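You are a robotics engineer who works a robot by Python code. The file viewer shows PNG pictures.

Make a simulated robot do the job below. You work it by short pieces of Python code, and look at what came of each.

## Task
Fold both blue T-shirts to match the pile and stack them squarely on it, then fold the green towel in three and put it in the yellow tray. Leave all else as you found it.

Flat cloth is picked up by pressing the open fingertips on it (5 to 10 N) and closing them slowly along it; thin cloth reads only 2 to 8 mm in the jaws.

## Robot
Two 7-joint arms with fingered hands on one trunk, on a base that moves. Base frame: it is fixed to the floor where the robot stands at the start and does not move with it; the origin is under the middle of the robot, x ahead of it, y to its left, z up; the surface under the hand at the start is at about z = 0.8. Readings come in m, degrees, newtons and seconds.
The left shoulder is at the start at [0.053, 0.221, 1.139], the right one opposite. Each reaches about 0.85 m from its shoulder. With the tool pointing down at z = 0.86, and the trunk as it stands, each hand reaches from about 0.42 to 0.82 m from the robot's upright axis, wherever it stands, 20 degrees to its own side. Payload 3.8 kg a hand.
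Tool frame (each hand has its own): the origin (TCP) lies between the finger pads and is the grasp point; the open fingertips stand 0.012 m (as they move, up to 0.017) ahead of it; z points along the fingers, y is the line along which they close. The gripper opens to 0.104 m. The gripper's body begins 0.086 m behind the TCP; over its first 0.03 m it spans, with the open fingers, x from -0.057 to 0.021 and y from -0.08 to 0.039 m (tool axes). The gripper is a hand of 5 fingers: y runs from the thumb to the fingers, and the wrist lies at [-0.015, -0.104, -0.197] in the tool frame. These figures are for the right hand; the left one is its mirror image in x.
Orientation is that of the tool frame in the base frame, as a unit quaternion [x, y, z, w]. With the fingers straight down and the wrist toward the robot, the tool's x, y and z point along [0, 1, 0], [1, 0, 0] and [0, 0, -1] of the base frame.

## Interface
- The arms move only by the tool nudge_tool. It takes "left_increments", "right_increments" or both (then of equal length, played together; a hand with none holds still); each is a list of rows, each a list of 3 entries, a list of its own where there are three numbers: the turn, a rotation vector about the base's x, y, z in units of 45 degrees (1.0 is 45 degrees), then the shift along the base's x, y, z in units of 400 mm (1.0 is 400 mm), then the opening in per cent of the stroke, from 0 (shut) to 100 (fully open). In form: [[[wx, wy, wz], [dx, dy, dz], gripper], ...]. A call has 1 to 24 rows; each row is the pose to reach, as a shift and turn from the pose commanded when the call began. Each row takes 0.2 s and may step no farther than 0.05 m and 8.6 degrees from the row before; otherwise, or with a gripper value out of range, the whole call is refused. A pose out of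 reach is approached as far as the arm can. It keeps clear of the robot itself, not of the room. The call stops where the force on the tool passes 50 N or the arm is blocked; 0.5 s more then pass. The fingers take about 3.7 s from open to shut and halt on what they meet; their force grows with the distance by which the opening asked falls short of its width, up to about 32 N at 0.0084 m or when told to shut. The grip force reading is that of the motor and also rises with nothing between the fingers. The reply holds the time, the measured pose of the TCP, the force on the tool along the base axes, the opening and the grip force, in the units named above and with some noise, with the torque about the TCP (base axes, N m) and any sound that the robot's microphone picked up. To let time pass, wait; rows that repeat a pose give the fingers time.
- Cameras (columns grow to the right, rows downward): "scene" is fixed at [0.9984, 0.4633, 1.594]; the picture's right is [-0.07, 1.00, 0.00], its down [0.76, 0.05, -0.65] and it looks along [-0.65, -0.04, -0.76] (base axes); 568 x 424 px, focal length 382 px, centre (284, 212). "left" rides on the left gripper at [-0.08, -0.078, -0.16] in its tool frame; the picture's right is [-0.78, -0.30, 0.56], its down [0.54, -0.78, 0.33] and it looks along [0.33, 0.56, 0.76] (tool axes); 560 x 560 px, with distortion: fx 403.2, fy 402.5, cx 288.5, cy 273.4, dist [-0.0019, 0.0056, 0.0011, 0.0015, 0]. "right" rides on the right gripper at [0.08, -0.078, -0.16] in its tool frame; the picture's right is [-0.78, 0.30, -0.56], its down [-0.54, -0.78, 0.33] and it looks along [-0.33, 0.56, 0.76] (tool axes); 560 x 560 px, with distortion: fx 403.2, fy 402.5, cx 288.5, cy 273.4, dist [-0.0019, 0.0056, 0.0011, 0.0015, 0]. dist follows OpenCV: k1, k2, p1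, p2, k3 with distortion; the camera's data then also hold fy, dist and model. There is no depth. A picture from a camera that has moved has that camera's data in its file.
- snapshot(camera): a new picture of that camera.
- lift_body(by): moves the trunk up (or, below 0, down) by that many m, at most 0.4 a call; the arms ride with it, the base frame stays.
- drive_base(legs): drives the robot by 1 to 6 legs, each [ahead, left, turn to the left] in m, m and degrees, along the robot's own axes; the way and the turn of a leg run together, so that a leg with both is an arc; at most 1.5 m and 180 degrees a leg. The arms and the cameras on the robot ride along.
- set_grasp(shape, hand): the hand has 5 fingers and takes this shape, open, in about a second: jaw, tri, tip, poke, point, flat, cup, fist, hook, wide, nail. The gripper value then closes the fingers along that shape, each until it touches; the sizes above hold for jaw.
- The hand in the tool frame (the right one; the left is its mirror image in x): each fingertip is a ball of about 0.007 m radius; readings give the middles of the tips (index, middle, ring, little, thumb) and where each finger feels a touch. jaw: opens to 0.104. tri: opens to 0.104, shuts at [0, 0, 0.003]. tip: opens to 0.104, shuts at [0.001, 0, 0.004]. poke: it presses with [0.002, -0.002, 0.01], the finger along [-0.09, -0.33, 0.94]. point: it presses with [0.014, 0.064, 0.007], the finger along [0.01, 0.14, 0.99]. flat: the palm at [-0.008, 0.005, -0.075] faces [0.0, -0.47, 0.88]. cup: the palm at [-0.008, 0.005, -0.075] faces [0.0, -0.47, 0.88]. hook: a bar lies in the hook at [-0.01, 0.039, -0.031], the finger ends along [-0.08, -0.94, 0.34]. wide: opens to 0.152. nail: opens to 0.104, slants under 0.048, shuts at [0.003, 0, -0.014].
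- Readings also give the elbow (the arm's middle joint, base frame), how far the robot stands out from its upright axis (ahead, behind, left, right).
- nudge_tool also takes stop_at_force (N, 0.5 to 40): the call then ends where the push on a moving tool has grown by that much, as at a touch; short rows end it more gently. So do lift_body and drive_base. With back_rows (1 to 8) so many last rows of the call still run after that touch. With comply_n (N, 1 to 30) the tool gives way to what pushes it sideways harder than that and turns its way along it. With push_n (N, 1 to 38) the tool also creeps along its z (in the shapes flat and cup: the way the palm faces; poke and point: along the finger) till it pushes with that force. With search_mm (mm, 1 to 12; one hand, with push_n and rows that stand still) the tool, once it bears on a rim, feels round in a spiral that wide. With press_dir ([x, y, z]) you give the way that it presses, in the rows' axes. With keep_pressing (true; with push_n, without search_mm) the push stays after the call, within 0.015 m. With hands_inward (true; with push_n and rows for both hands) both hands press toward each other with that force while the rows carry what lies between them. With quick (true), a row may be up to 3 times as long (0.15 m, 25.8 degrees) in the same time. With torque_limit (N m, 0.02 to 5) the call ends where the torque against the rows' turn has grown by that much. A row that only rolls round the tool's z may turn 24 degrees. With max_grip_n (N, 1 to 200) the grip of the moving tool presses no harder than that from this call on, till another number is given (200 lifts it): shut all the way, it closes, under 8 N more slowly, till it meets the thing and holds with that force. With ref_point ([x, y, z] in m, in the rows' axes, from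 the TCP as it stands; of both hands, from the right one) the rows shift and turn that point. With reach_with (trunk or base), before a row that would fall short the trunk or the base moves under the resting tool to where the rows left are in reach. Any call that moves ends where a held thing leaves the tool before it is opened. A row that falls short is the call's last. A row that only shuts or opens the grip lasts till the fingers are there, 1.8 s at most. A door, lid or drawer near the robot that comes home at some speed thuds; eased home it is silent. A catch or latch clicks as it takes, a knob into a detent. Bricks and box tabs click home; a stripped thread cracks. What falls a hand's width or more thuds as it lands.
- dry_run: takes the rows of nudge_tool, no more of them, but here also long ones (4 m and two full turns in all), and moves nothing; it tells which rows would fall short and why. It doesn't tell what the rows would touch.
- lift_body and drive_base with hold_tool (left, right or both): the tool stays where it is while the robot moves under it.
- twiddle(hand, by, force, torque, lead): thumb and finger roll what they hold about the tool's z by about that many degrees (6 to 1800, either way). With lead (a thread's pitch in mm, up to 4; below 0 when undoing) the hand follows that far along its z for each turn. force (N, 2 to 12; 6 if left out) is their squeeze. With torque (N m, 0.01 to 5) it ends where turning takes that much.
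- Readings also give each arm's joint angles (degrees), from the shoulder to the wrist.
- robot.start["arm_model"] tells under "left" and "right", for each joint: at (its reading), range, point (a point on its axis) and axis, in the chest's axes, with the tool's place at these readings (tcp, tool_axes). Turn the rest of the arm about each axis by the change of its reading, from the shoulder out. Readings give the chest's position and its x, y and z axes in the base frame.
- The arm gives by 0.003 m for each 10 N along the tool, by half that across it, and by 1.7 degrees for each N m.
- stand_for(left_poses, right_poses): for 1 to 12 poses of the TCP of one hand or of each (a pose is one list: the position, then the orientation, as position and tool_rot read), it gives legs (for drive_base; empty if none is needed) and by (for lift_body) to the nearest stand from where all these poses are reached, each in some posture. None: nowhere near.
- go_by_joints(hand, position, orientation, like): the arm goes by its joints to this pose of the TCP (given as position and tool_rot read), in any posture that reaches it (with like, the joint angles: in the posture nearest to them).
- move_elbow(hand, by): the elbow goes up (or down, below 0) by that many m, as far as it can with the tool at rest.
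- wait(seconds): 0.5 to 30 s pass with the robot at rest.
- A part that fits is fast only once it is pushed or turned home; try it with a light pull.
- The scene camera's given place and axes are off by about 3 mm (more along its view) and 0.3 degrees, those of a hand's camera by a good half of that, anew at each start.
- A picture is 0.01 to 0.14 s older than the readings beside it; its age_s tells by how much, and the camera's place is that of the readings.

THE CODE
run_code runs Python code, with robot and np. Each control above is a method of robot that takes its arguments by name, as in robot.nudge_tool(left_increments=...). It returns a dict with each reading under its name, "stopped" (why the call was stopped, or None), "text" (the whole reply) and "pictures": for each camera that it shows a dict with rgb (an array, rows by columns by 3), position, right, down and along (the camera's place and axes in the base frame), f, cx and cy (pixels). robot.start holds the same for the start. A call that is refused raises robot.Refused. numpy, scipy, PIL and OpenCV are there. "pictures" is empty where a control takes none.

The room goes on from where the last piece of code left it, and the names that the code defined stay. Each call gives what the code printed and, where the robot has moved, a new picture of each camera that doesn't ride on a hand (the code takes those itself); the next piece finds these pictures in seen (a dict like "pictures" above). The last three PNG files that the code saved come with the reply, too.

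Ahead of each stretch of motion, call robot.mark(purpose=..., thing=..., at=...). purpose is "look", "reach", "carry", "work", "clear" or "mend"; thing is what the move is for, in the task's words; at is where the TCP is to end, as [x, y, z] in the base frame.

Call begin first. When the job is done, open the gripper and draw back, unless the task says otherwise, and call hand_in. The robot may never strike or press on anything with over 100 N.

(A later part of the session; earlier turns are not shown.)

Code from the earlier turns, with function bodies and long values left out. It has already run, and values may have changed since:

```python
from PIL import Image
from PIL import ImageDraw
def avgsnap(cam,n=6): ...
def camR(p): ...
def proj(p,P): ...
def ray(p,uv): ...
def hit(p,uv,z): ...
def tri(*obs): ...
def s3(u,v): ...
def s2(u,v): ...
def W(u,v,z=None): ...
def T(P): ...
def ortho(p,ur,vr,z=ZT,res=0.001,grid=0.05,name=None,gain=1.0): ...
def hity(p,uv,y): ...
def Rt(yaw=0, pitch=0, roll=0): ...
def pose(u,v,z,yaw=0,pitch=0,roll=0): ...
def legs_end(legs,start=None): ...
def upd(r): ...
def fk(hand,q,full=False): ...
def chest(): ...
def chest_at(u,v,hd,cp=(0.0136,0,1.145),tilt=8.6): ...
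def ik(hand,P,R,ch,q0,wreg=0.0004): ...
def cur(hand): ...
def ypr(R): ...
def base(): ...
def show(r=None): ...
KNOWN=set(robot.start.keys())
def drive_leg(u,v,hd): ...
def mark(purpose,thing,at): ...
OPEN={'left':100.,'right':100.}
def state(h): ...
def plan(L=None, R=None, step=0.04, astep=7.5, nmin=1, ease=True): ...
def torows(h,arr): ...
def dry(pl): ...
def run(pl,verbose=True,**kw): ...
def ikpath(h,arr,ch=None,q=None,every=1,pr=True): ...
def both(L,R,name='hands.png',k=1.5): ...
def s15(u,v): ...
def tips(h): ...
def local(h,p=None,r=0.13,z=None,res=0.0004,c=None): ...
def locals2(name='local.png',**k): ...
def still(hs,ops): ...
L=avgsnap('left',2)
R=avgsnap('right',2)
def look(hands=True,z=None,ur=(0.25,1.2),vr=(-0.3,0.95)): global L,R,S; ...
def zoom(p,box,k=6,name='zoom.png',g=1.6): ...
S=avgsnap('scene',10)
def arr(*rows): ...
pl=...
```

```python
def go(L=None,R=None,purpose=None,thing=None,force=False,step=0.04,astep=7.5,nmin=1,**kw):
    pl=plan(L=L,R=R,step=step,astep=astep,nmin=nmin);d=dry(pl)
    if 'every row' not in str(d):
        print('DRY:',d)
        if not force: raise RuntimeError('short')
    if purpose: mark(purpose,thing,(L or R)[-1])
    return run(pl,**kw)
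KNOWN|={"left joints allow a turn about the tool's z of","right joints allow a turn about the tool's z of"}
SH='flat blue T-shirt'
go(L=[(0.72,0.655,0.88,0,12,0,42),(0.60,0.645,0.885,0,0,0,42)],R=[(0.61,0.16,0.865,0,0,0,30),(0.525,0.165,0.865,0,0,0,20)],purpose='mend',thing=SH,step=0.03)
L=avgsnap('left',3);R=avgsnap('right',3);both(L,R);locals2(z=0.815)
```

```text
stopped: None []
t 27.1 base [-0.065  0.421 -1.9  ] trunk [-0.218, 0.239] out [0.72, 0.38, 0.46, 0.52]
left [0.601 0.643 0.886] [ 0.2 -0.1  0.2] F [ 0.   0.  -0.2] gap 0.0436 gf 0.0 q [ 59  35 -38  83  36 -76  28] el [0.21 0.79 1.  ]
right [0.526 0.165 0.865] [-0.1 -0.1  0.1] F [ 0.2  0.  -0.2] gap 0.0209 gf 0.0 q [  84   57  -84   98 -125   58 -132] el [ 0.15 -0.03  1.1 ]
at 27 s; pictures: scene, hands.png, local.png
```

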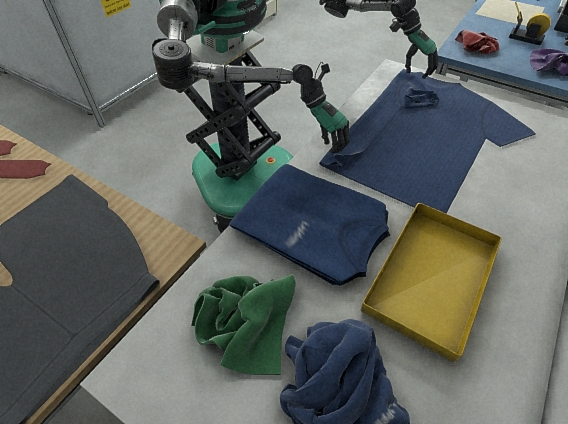

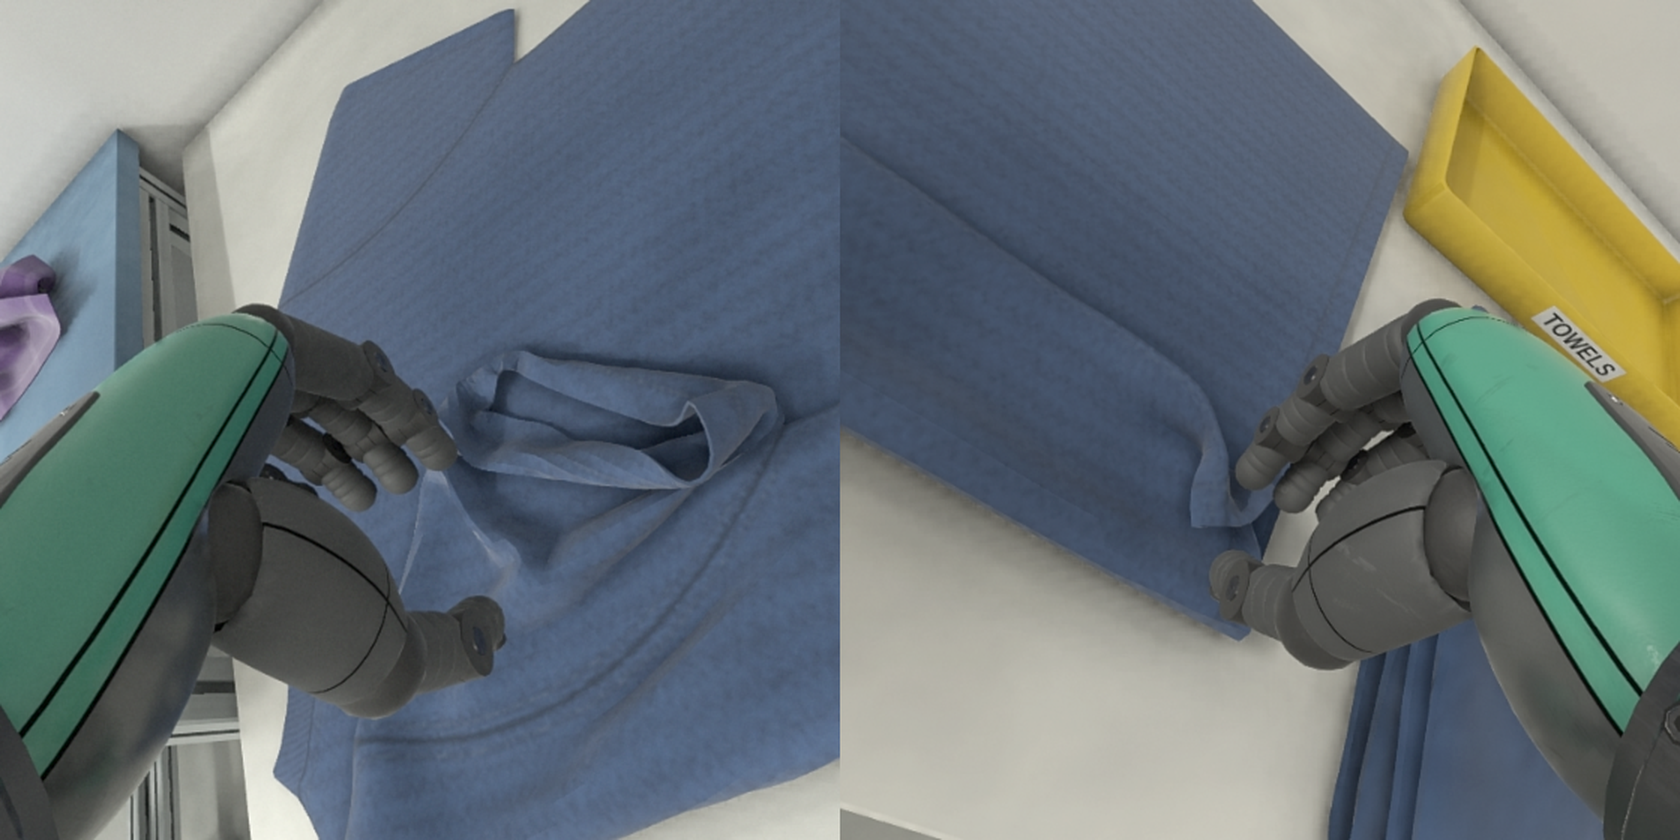

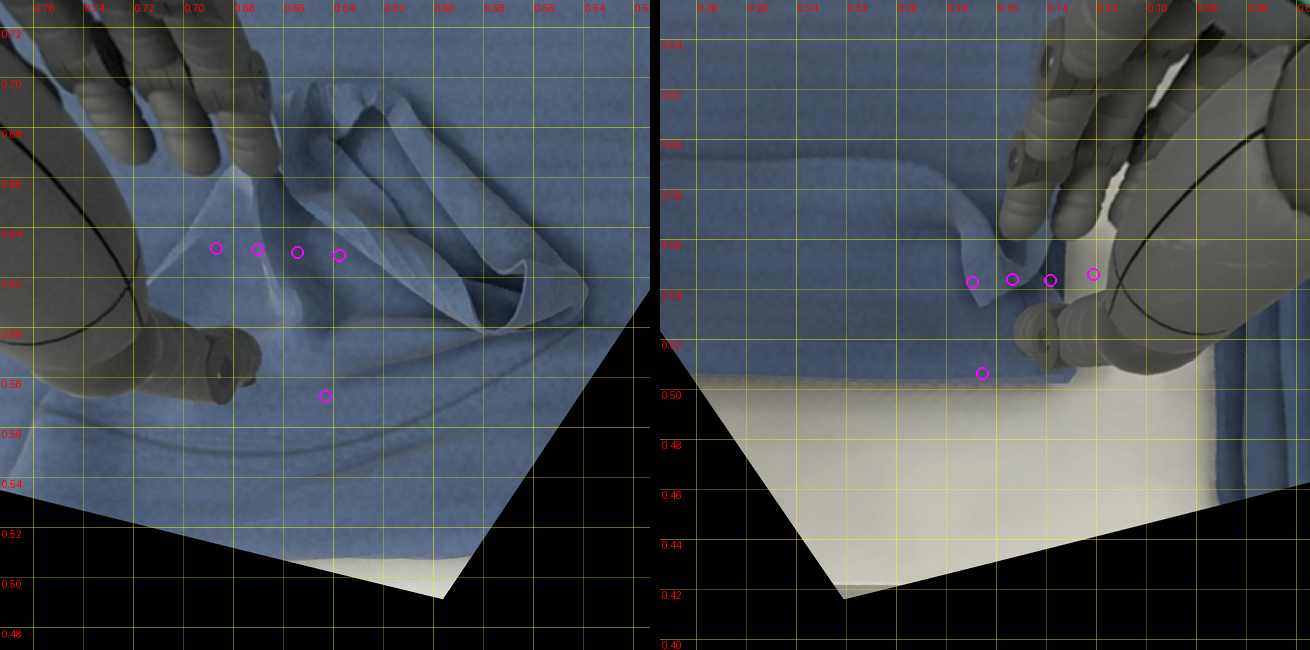

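```python
go(L=[(0.56,0.625,0.865,-15,0,0,20),(0.55,0.62,0.83,-25,0,0,8)],R=[(0.508,0.18,0.85,0,0,0,12),(0.503,0.183,0.826,0,0,0,8)],purpose='mend',thing=SH,step=0.025)
mark('mend',SH,(0.72,0.59,0.83))
r=upd(robot.drive_base(legs=[drive_leg(0.105,0.395,-1.9)]));show(r)
look();zoom(S,(300,40,540,220),k=5)
```

```text
stopped: None []
t 28.6 base [-0.065  0.421 -1.9  ] trunk [-0.218, 0.239] out [0.67, 0.38, 0.48, 0.52]
left [0.549 0.621 0.829] [-25.   -0.1   0.2] F [-0.3 -0.1  0.1] gap 0.0147 gf 0.0 q [ 48  42 -37  90  51 -65   5] el [0.17 0.82 0.98]
right [0.503 0.183 0.826] [ 0.3 -0.1 -0. ] F [ 0.1 -0.   0.1] gap 0.0117 gf 0.0 q [  80   57  -86  102 -132   56 -125] el [ 0.15 -0.04  1.08]
stopped: None []
t 35.4 base [ 0.109  0.394 -2.1  ] trunk [-0.217, 0.239] out [0.67, 0.39, 0.48, 0.52]
left [0.724 0.596 0.829] [-24.8  -0.1   0.2] F [-0.  -0.1 -0.3] gap 0.0077 gf 0.1 q [ 48  42 -37  90  51 -65   5] el [0.34 0.79 0.98]
right [0.678 0.159 0.825] [ 0.4 -0.1 -0. ] F [ 0.   0.  -0.2] gap 0.007 gf 0.1 q [  80   57  -86  102 -132   56 -125] el [ 0.32 -0.06  1.08]
at 35 s; pictures: scene, map.png, hands.png, zoom.png
```

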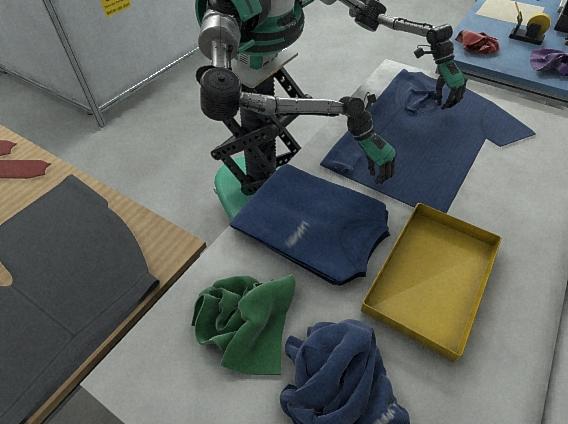

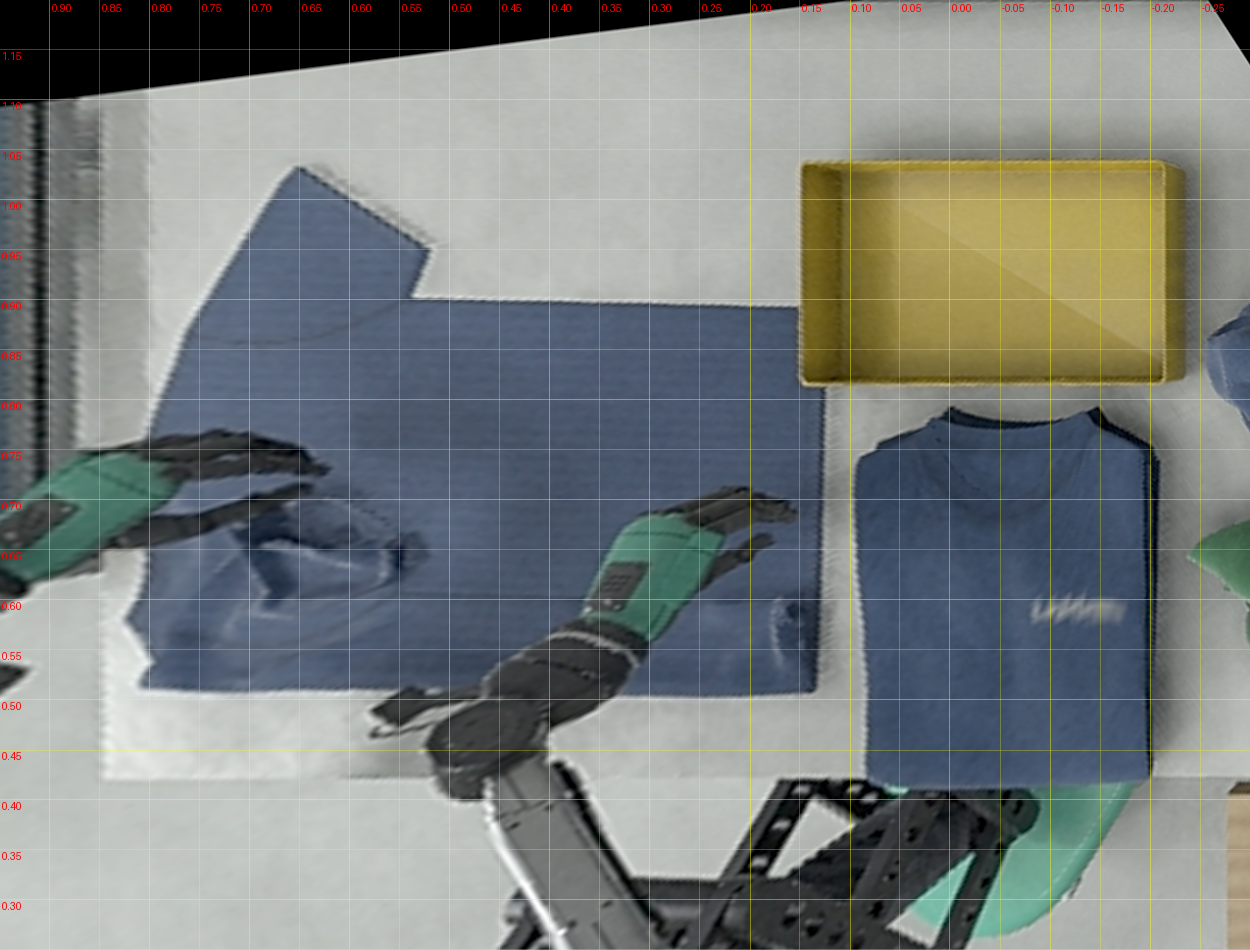

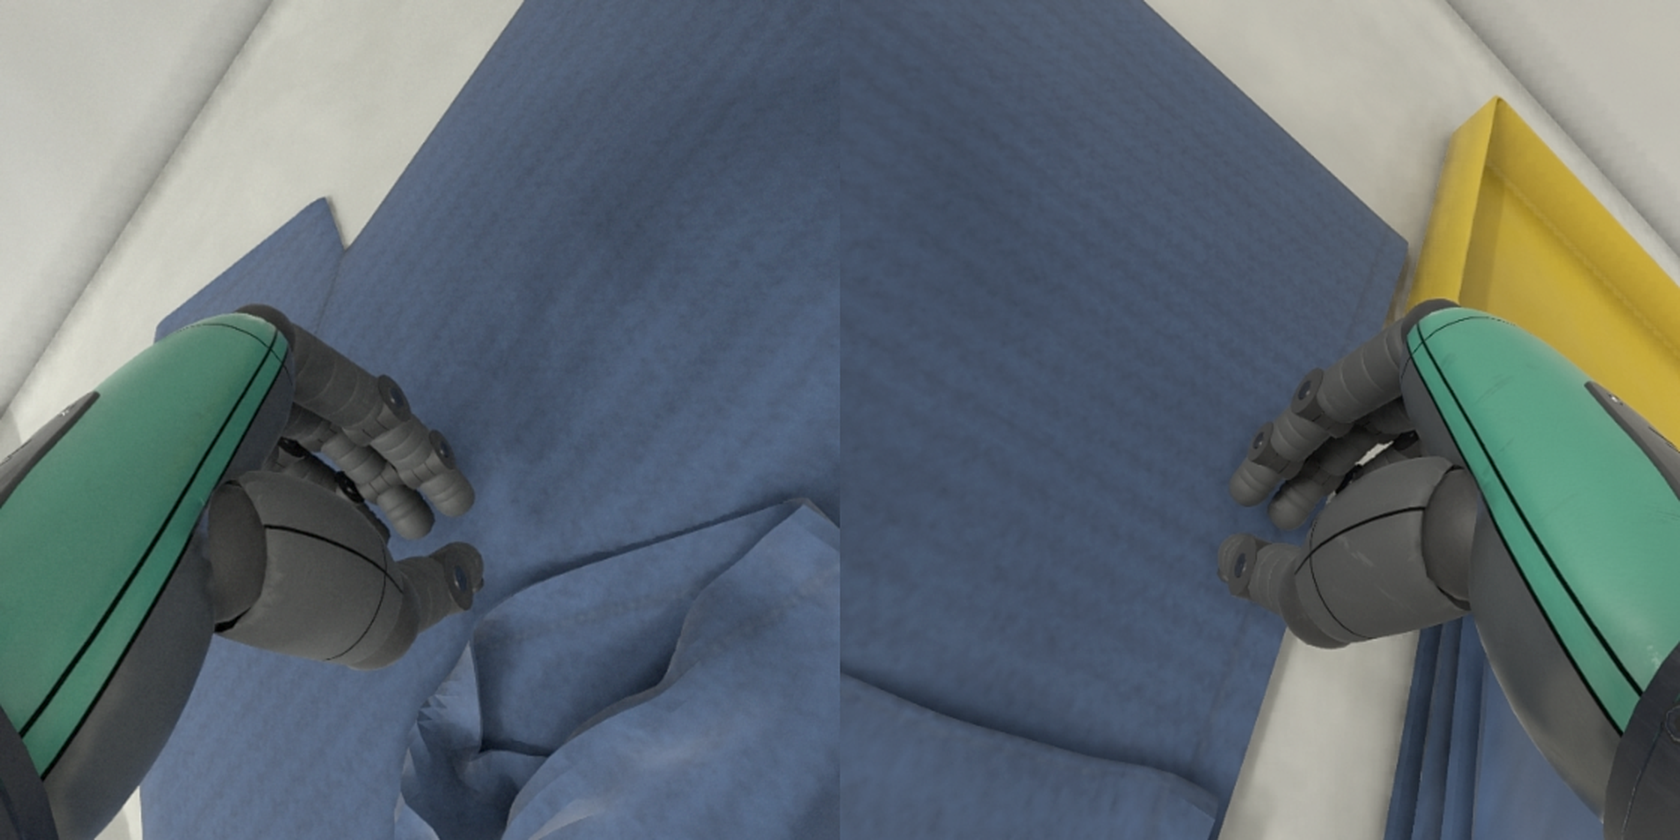

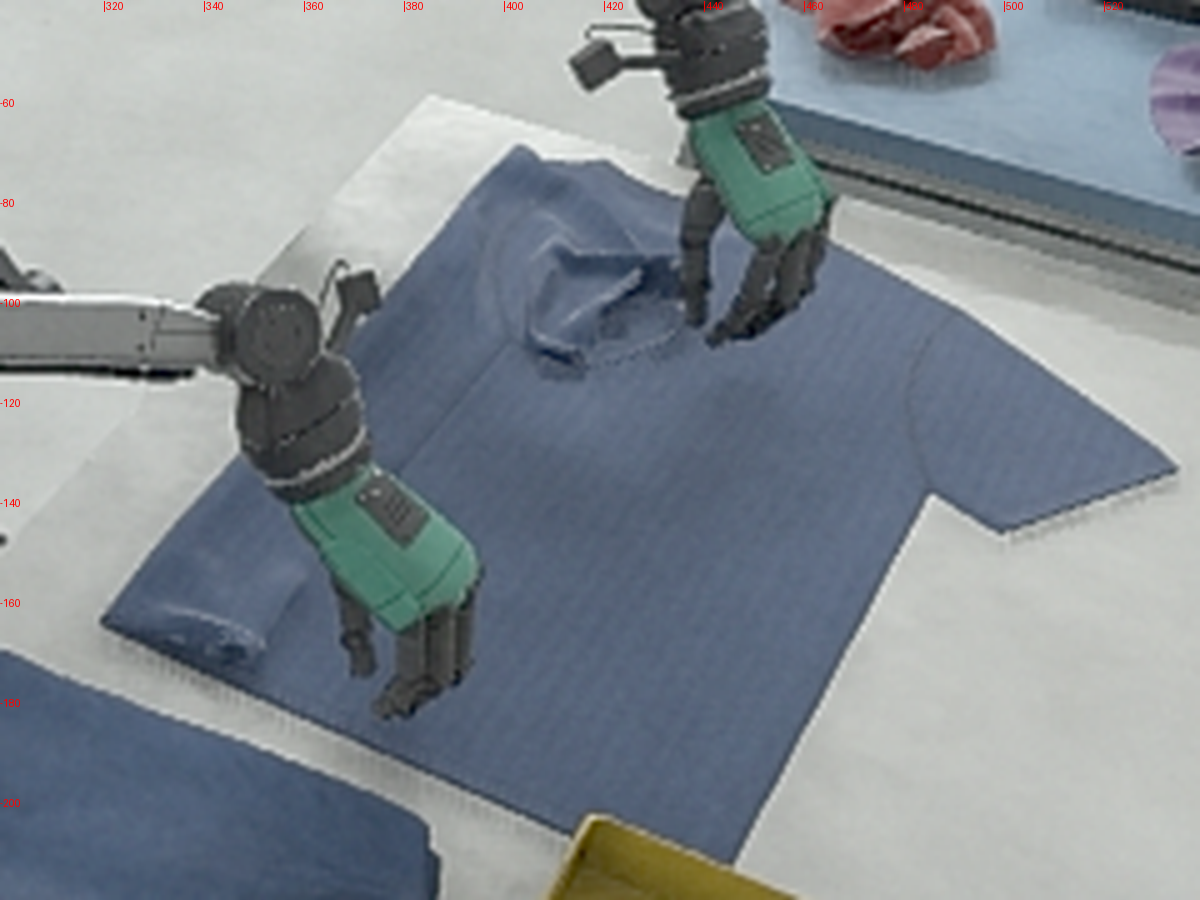

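```python
for bu,bv in((0.24,0.39),(0.24,0.34)):
    ch=chest_at(bu,bv,-2);print(bu,bv)
    ikpath('left',[(0.975,0.595,0.81,-31,0,0),(0.92,0.6,0.9,-20,5,0),(0.8,0.6,0.95,0,15,0),(0.68,0.6,0.9,15,20,0),(0.635,0.6,0.835,25,25,0)],ch)
    ikpath('right',[(0.87,0.17,0.81,0,0,0),(0.85,0.17,0.85,0,5,0),(0.79,0.17,0.87,0,15,0),(0.74,0.17,0.85,0,25,0),(0.72,0.17,0.83,0,30,0)],ch)
ortho(R,(0.55,1.0),(0.0,0.5),z=0.803,res=0.0005,name='mapR.png',gain=1.3)
ortho(L,(0.55,1.1),(0.3,0.8),z=0.803,res=0.0005,name='mapL.png',gain=1.3)
```

```text
0.24 0.39
left [  0.98   0.6    0.81 -31.     0.     0.  ] err 0.000 0.0 [ 71  18 -37  35  58 -57 -31] [0.56 0.68 1.03]
left [  0.92   0.6    0.9  -20.     5.     0.  ] err 0.000 0.0 [ 57  34 -31  79  47 -68   2] [0.51 0.75 0.99]
left [ 0.8   0.6   0.95  0.   15.    0.  ] err 0.000 0.0 [ 33  41 -18 123  24 -82  35] [0.43 0.79 0.95]
left [ 0.68  0.6   0.9  15.   20.    0.  ] err 0.021 3.7 [  9  32 -19 141 -10 -92  47] [0.34 0.76 0.89]
left [ 0.64  0.6   0.84 25.   25.    0.  ] err 0.012 2.2 [  0  45 -39 141 -35 -92  77] [0.3  0.8  0.92]
right [0.87 0.17 0.81 0.   0.   0.  ] err 0.000 0.0 [  81   45  -86   85 -130   53 -129] [ 0.5  -0.02  1.07]
right [0.85 0.17 0.85 0.   5.   0.  ] err 0.000 0.0 [  82   51  -85   97 -136   56 -123] [ 0.47 -0.05  1.08]
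right [ 0.79  0.17  0.87  0.   15.    0.  ] err 0.000 0.0 [  76   64  -84  119 -154   57 -108] [ 0.42 -0.09  1.08]
right [ 0.74  0.17  0.85  0.   25.    0.  ] err 0.010 7.5 [   0   23   -1  128 -161   55 -169] [0.27 0.05 0.87]
right [ 0.72  0.17  0.83  0.   30.    0.  ] err 0.011 8.7 [ -10   24    1  130 -161   43 -169] [0.22 0.05 0.88]
0.24 0.34
left [  0.98   0.6    0.81 -31.     0.     0.  ] err 0.000 0.0 [ 73  20 -33  28  61 -58 -39] [0.57 0.64 1.04]
left [  0.92   0.6    0.9  -20.     5.     0.  ] err 0.000 0.0 [ 56  37 -27  77  51 -68  -5] [0.5  0.72 1.  ]
left [ 0.8   0.6   0.95  0.   15.    0.  ] err 0.000 0.0 [ 26  42  -7 122  28 -79  28] [0.4  0.75 0.94]
left [ 0.68  0.6   0.9  15.   20.    0.  ] err 0.025 3.7 [  1   8   3 141  -8 -83  17] [0.29 0.6  0.85]
left [ 0.64  0.6   0.84 25.   25.    0.  ] err 0.021 3.1 [-18  35 -17 141 -37 -76  67] [0.22 0.72 0.91]
right [0.87 0.17 0.81 0.   0.   0.  ] err 0.000 0.0 [  81   39  -87   84 -133   57 -124] [ 0.51 -0.05  1.07]
right [0.85 0.17 0.85 0.   5.   0.  ] err 0.000 0.0 [  82   45  -85   97 -139   60 -118] [ 0.5  -0.08  1.08]
right [ 0.79  0.17  0.87  0.   15.    0.  ] err 0.000 0.0 [  78   56  -85  118 -156   64 -104] [ 0.45 -0.11  1.07]
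right [ 0.74  0.17  0.85  0.   25.    0.  ] err 0.010 7.2 [ 126   38 -144  128 -161   64  -59] [ 0.5  -0.06  1.23]
right [ 0.72  0.17  0.83  0.   30.    0.  ] err 0.019 12.2 [ 122   31 -144  129 -161   75  -53] [ 0.53 -0.03  1.22]
at 35 s; pictures: mapR.png, mapL.png
```

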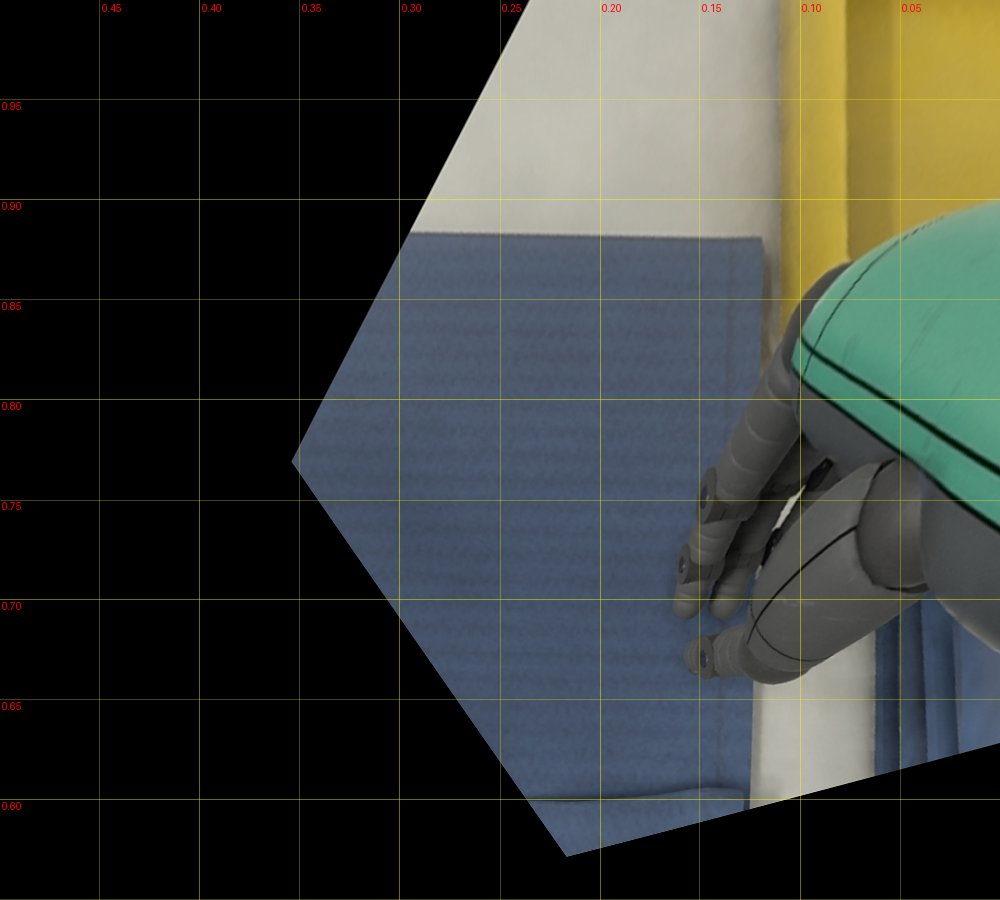

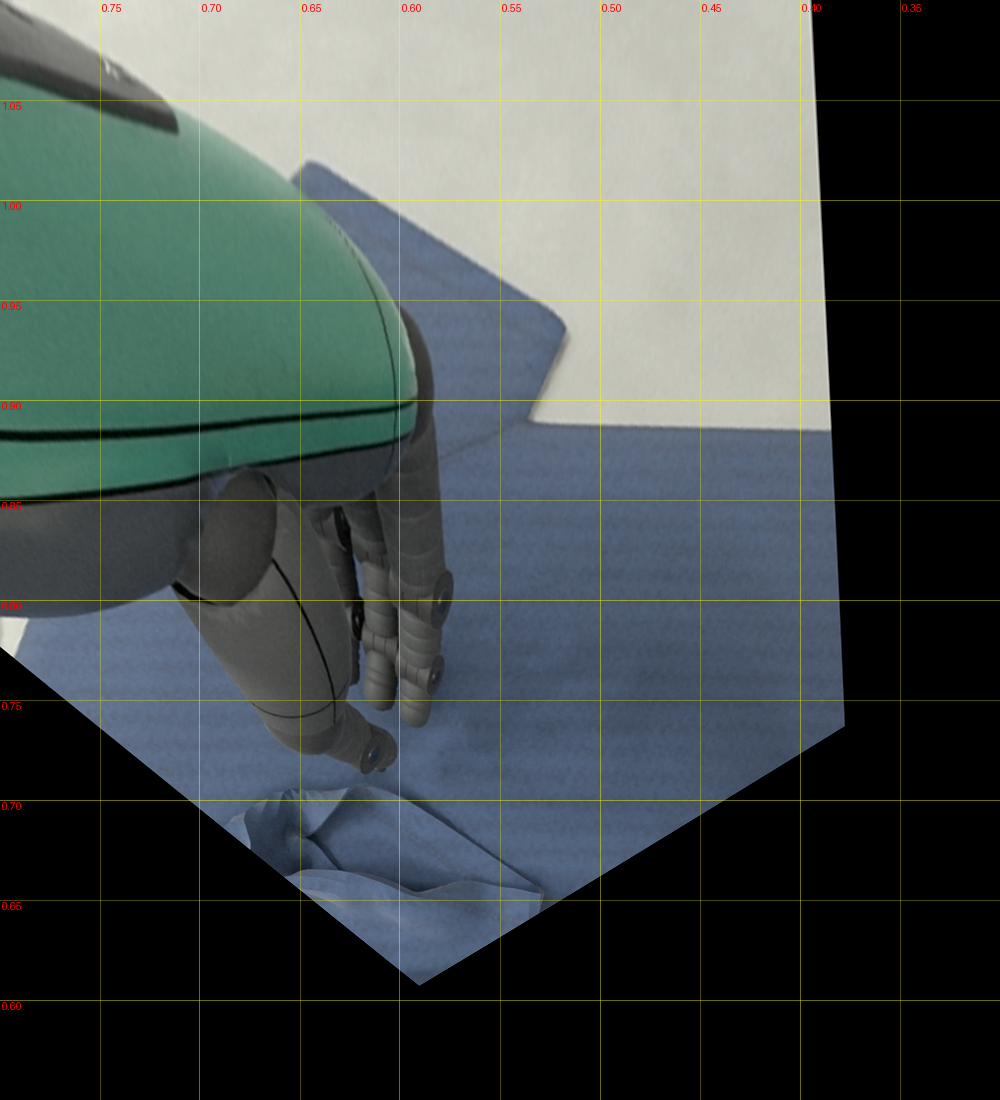

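```python
go(L=[(0.76,0.605,0.865,-28,0,0,18),(0.832,0.608,0.875,-32,0,0,26)],R=[(0.68,0.175,0.90,0,0,0,18),(0.69,0.19,0.97,0,0,0,26)],purpose='reach',thing=SH)
p=pose(0.725,0.18,0.93)
q,e,ea,el=ik('right',np.array(p[:3]),Rt(),chest(),np.array([50,35,-35,80,35,-70,30.]));print(q.round(),e,T(el))
mark('reach',SH,(0.725,0.18,0.93))
r=upd(robot.go_by_joints(hand='right',position=p[:3],orientation=p[3:],like=[float(x) for x in q]));show(r)
```

```text
stopped: None []
t 36.9 base [ 0.109  0.394 -2.1  ] trunk [-0.217, 0.239] out [0.78, 0.39, 0.4, 0.51]
left [0.83  0.608 0.876] [-31.9  -0.3  -0. ] F [-0.1 -0.4  0.1] gap 0.0266 gf 0.1 q [ 72  25 -38  49  59 -66 -24] el [0.42 0.71 1.04]
right [0.689 0.19  0.97 ] [-0.1  0.1  0.3] F [ 0.2  0.1 -0.1] gap 0.0253 gf 0.0 q [  93   53  -78  103 -120   73 -129] el [ 0.35 -0.05  1.12]
[ 59.  34. -36.  94.  36. -85.  30.] 6.876401877245752e-07 [0.35691087 0.01769686 0.99609336]
stopped: None []
t 41.7 base [ 0.109  0.394 -2.1  ] trunk [-0.217, 0.239] out [0.78, 0.39, 0.4, 0.45]
left [0.831 0.608 0.876] [-31.9  -0.1  -0.1] F [ 0.  -0.2 -0.1] gap 0.0266 gf 0.1 q [ 72  25 -38  48  59 -66 -24] el [0.42 0.71 1.04]
right [0.725 0.18  0.93 ] [-0.1  0.1 -0.1] F [ 0.1 -0.  -0.1] gap 0.0253 gf 0.1 q [ 58  33 -35  94  35 -85  30] el [0.36 0.02 0.99]
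at 42 s; pictures: scene
```

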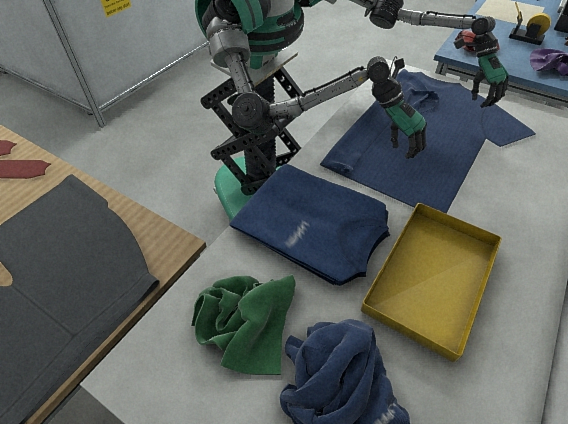

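```python
mark('reach',SH,(0.962,0.603,0.876))
r=upd(robot.drive_base(legs=[drive_leg(0.24,0.39,-2.1)]));show(r)
go(L=[(0.965,0.603,0.86,-32,0,0,26)],R=[(0.858,0.175,0.87,0,0,0,26)],purpose='reach',thing=SH)
L=avgsnap('left',3);R=avgsnap('right',3);both(L,R);locals2()
```

```text
stopped: None []
t 43.9 base [ 0.241  0.395 -2.2  ] trunk [-0.218, 0.238] out [0.78, 0.39, 0.4, 0.45]
left [0.966 0.602 0.875] [-32.1  -0.3  -0. ] F [ 0.  -0.2  0.1] gap 0.0266 gf 0.1 q [ 72  25 -38  48  59 -66 -24] el [0.56 0.71 1.04]
right [0.858 0.174 0.929] [-0.1  0.1 -0.2] F [-0.   0.1 -0.1] gap 0.0253 gf 0.1 q [ 58  33 -35  94  35 -85  30] el [0.49 0.01 0.99]
stopped: None []
t 44.8 base [ 0.241  0.395 -2.2  ] trunk [-0.218, 0.238] out [0.78, 0.39, 0.4, 0.45]
left [0.965 0.603 0.861] [-32.1  -0.2   0. ] F [-0.2 -0.3  0.4] gap 0.0266 gf 0.1 q [ 71  25 -38  48  59 -64 -24] el [0.56 0.71 1.03]
right [0.857 0.175 0.871] [-0.1  0.1 -0.2] F [0. 0. 0.] gap 0.0253 gf 0.0 q [ 52  34 -37  92  32 -78  30] el [0.47 0.02 0.97]
at 45 s; pictures: scene, hands.png, local.png
```

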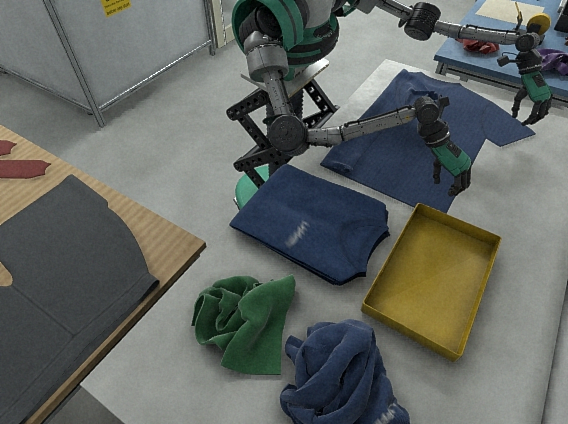

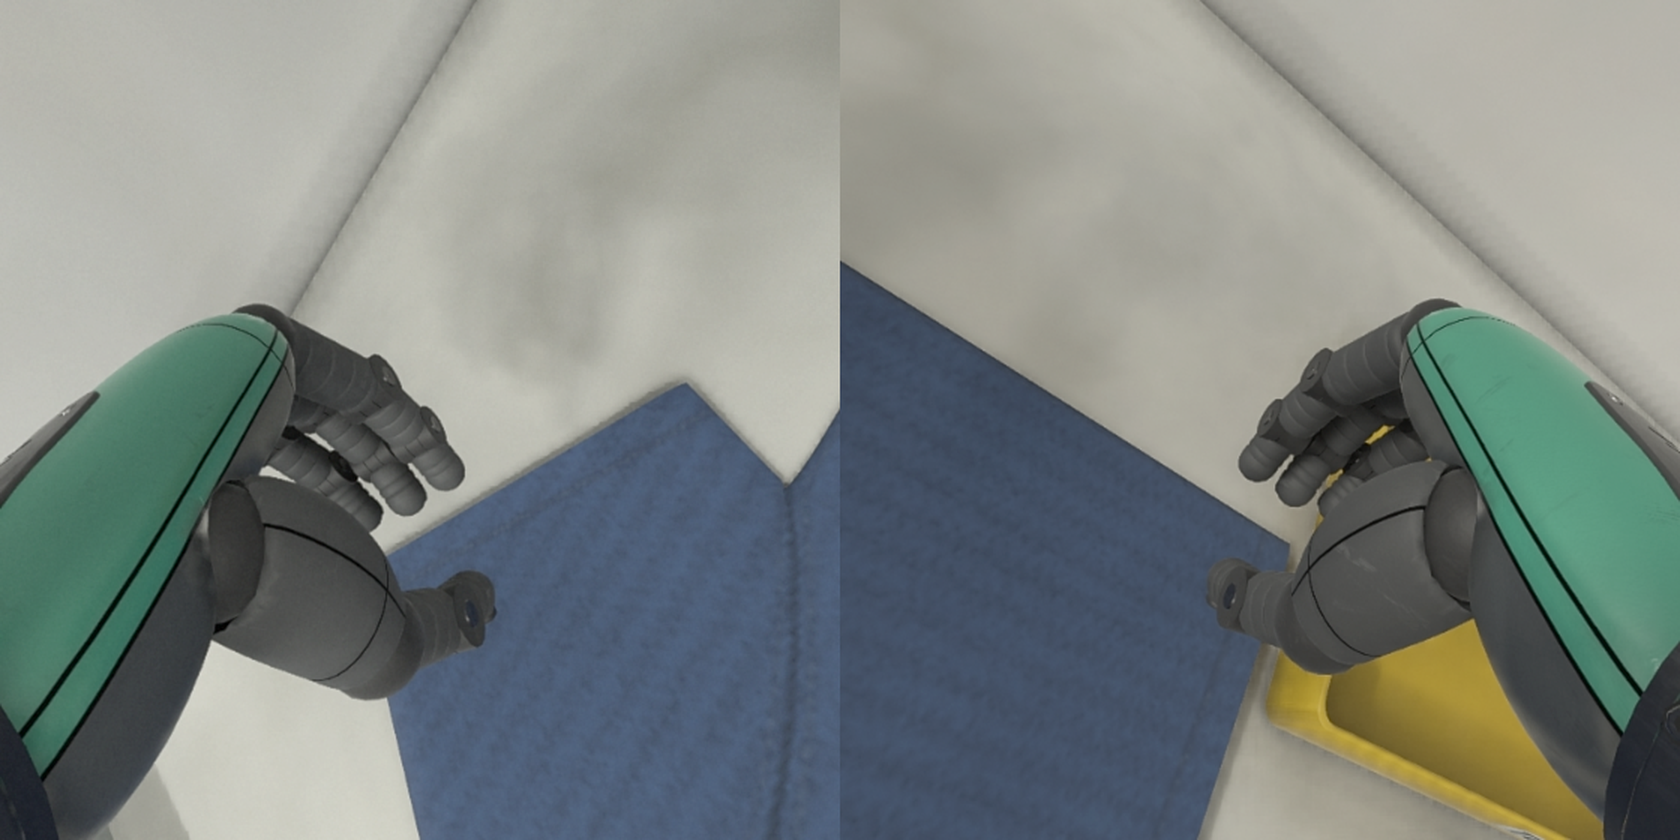

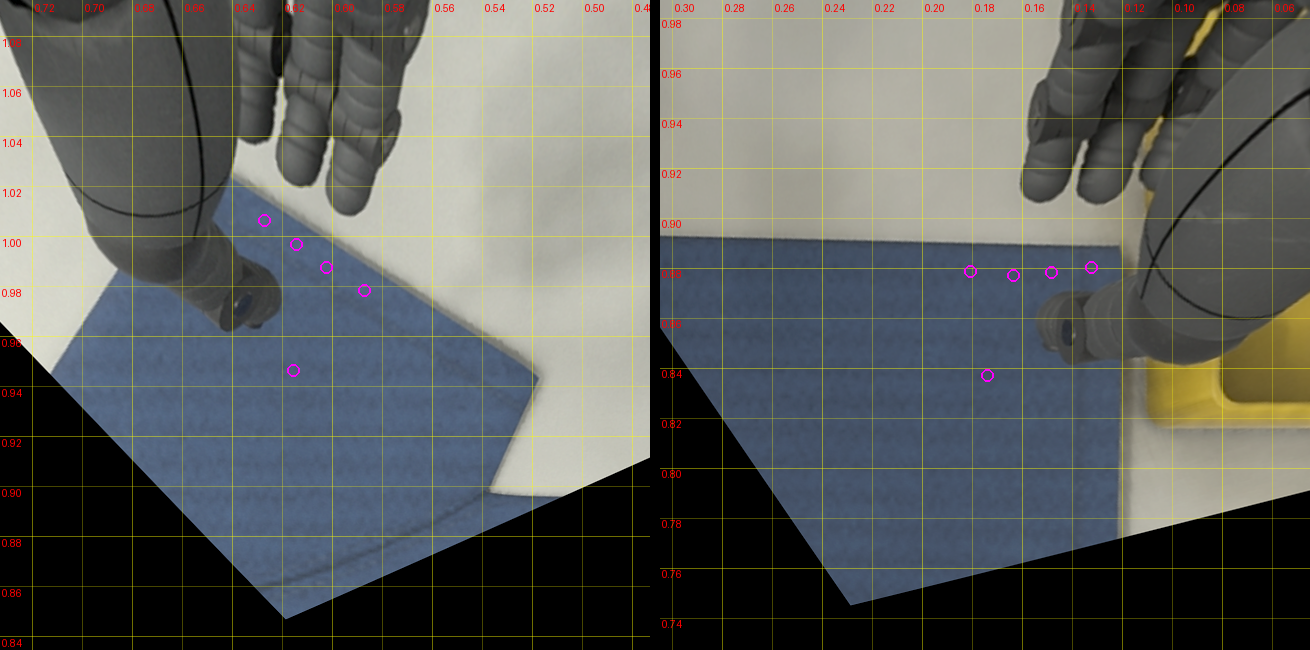

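```python
def pinch(hs,op,thing,push=7,wait=4,grip=12,dstep=6.5):
    n=max(1,int(round(op/dstep)));ops=[op]*wait+list(np.linspace(op,0,n+1)[1:])+[0]
    mark('work',thing,T(cur(hs[0])[0]))
    r=upd(robot.nudge_tool(**still(hs,ops),push_n=push,max_grip_n=grip))
    for h in hs: OPEN[h]=0
    show(r);return r
go(L=[(0.966,0.602,0.813,-32,1,0,26)],R=[(0.862,0.178,0.813,0,1,0,26)],purpose='reach',thing=SH,step=0.02)
pinch(['left','right'],26,SH,wait=5)
print(tips('left').round(3),tips('right').round(3))
L=avgsnap('left',2);R=avgsnap('right',2);both(L,R)
```

```text
stopped: None []
t 46.7 base [ 0.241  0.395 -2.2  ] trunk [-0.218, 0.238] out [0.78, 0.39, 0.39, 0.44]
left [0.966 0.602 0.812] [-31.6   1.2  -0.1] F [-0.3 -0.1 -0.1] gap 0.0266 gf 0.1 q [ 67  23 -37  44  59 -58 -28] el [0.55 0.7  1.01]
right [0.862 0.178 0.813] [-0.1  0.9  0.3] F [ 0.  -0.2 -0.1] gap 0.0253 gf 0.0 q [ 48  32 -38  88  29 -70  31] el [0.46 0.02 0.96]
stopped: None [('left_mean force', [0.1, -0.34, 5.37]), ('right_mean force', [0.36, 0.23, 5.13])]
t 49.9 base [ 0.241  0.395 -2.2  ] trunk [-0.218, 0.238] out [0.77, 0.39, 0.38, 0.44]
left [0.966 0.601 0.808] [-31.6   1.8   0. ] F [-0.   0.1  8.7] gap 0.0086 gf 11.9 q [ 67  22 -37  43  60 -57 -29] el [0.55 0.7  1.01]
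right [0.862 0.179 0.807] [0.  1.4 0.5] F [ 1.2 -0.6  7.2] gap 0.0108 gf 11.8 q [ 47  32 -38  88  28 -68  31] el [0.46 0.02 0.95]
[[0.971 0.592 0.806]
 [0.98  0.606 0.807]
 [0.986 0.621 0.808]
 [0.996 0.632 0.82 ]
 [0.963 0.602 0.808]] [[0.873 0.185 0.804]
 [0.872 0.168 0.803]
 [0.87  0.151 0.807]
 [0.872 0.138 0.819]
 [0.858 0.18  0.808]]
at 50 s; pictures: scene, hands.png
```

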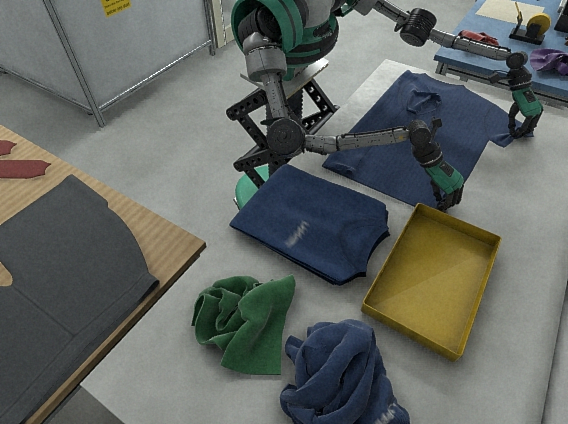

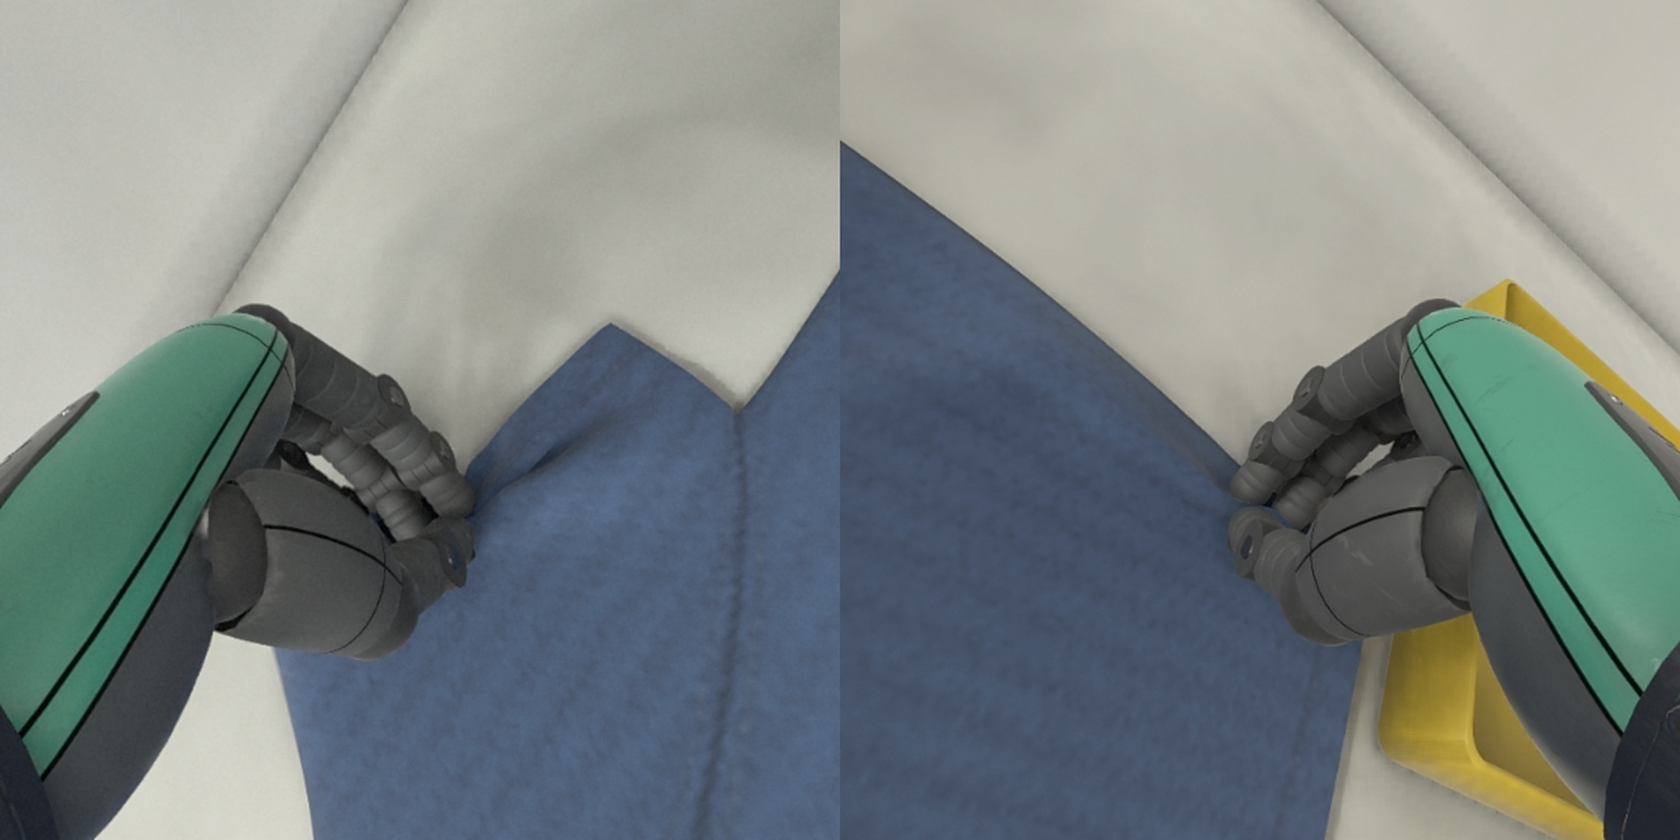

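```python
go(L=[(0.955,0.603,0.85,-28,3,0,0)],R=[(0.858,0.178,0.832,0,3,0,0)],purpose='work',thing=SH,step=0.015)
look();zoom(S,(320,40,568,240),k=5)
```

```text
stopped: stopped in row 4 (left hand): the held thing left the tool; the commanded pose is now the measured one [('stopped in row 4 (left hand)', 'the held thing left the tool; the commanded pose is now the measured one')]
t 51.4 base [ 0.241  0.395 -2.2  ] trunk [-0.218, 0.238] out [0.76, 0.39, 0.42, 0.44]
left [0.954 0.604 0.844] [-28.4   2.3  -0.1] F [ 0.1 -0.4  0. ] gap 0.0 gf 1.9 q [ 64  28 -36  57  56 -61 -18] el [0.54 0.72 1.01]
right [0.858 0.177 0.827] [-0.1  2.3 -0.1] F [ 0.   0.1 -0.4] gap 0.0077 gf 11.5 q [ 47  33 -37  92  28 -71  31] el [0.46 0.02 0.96]
at 52 s; pictures: scene, map.png, hands.png, zoom.png
```

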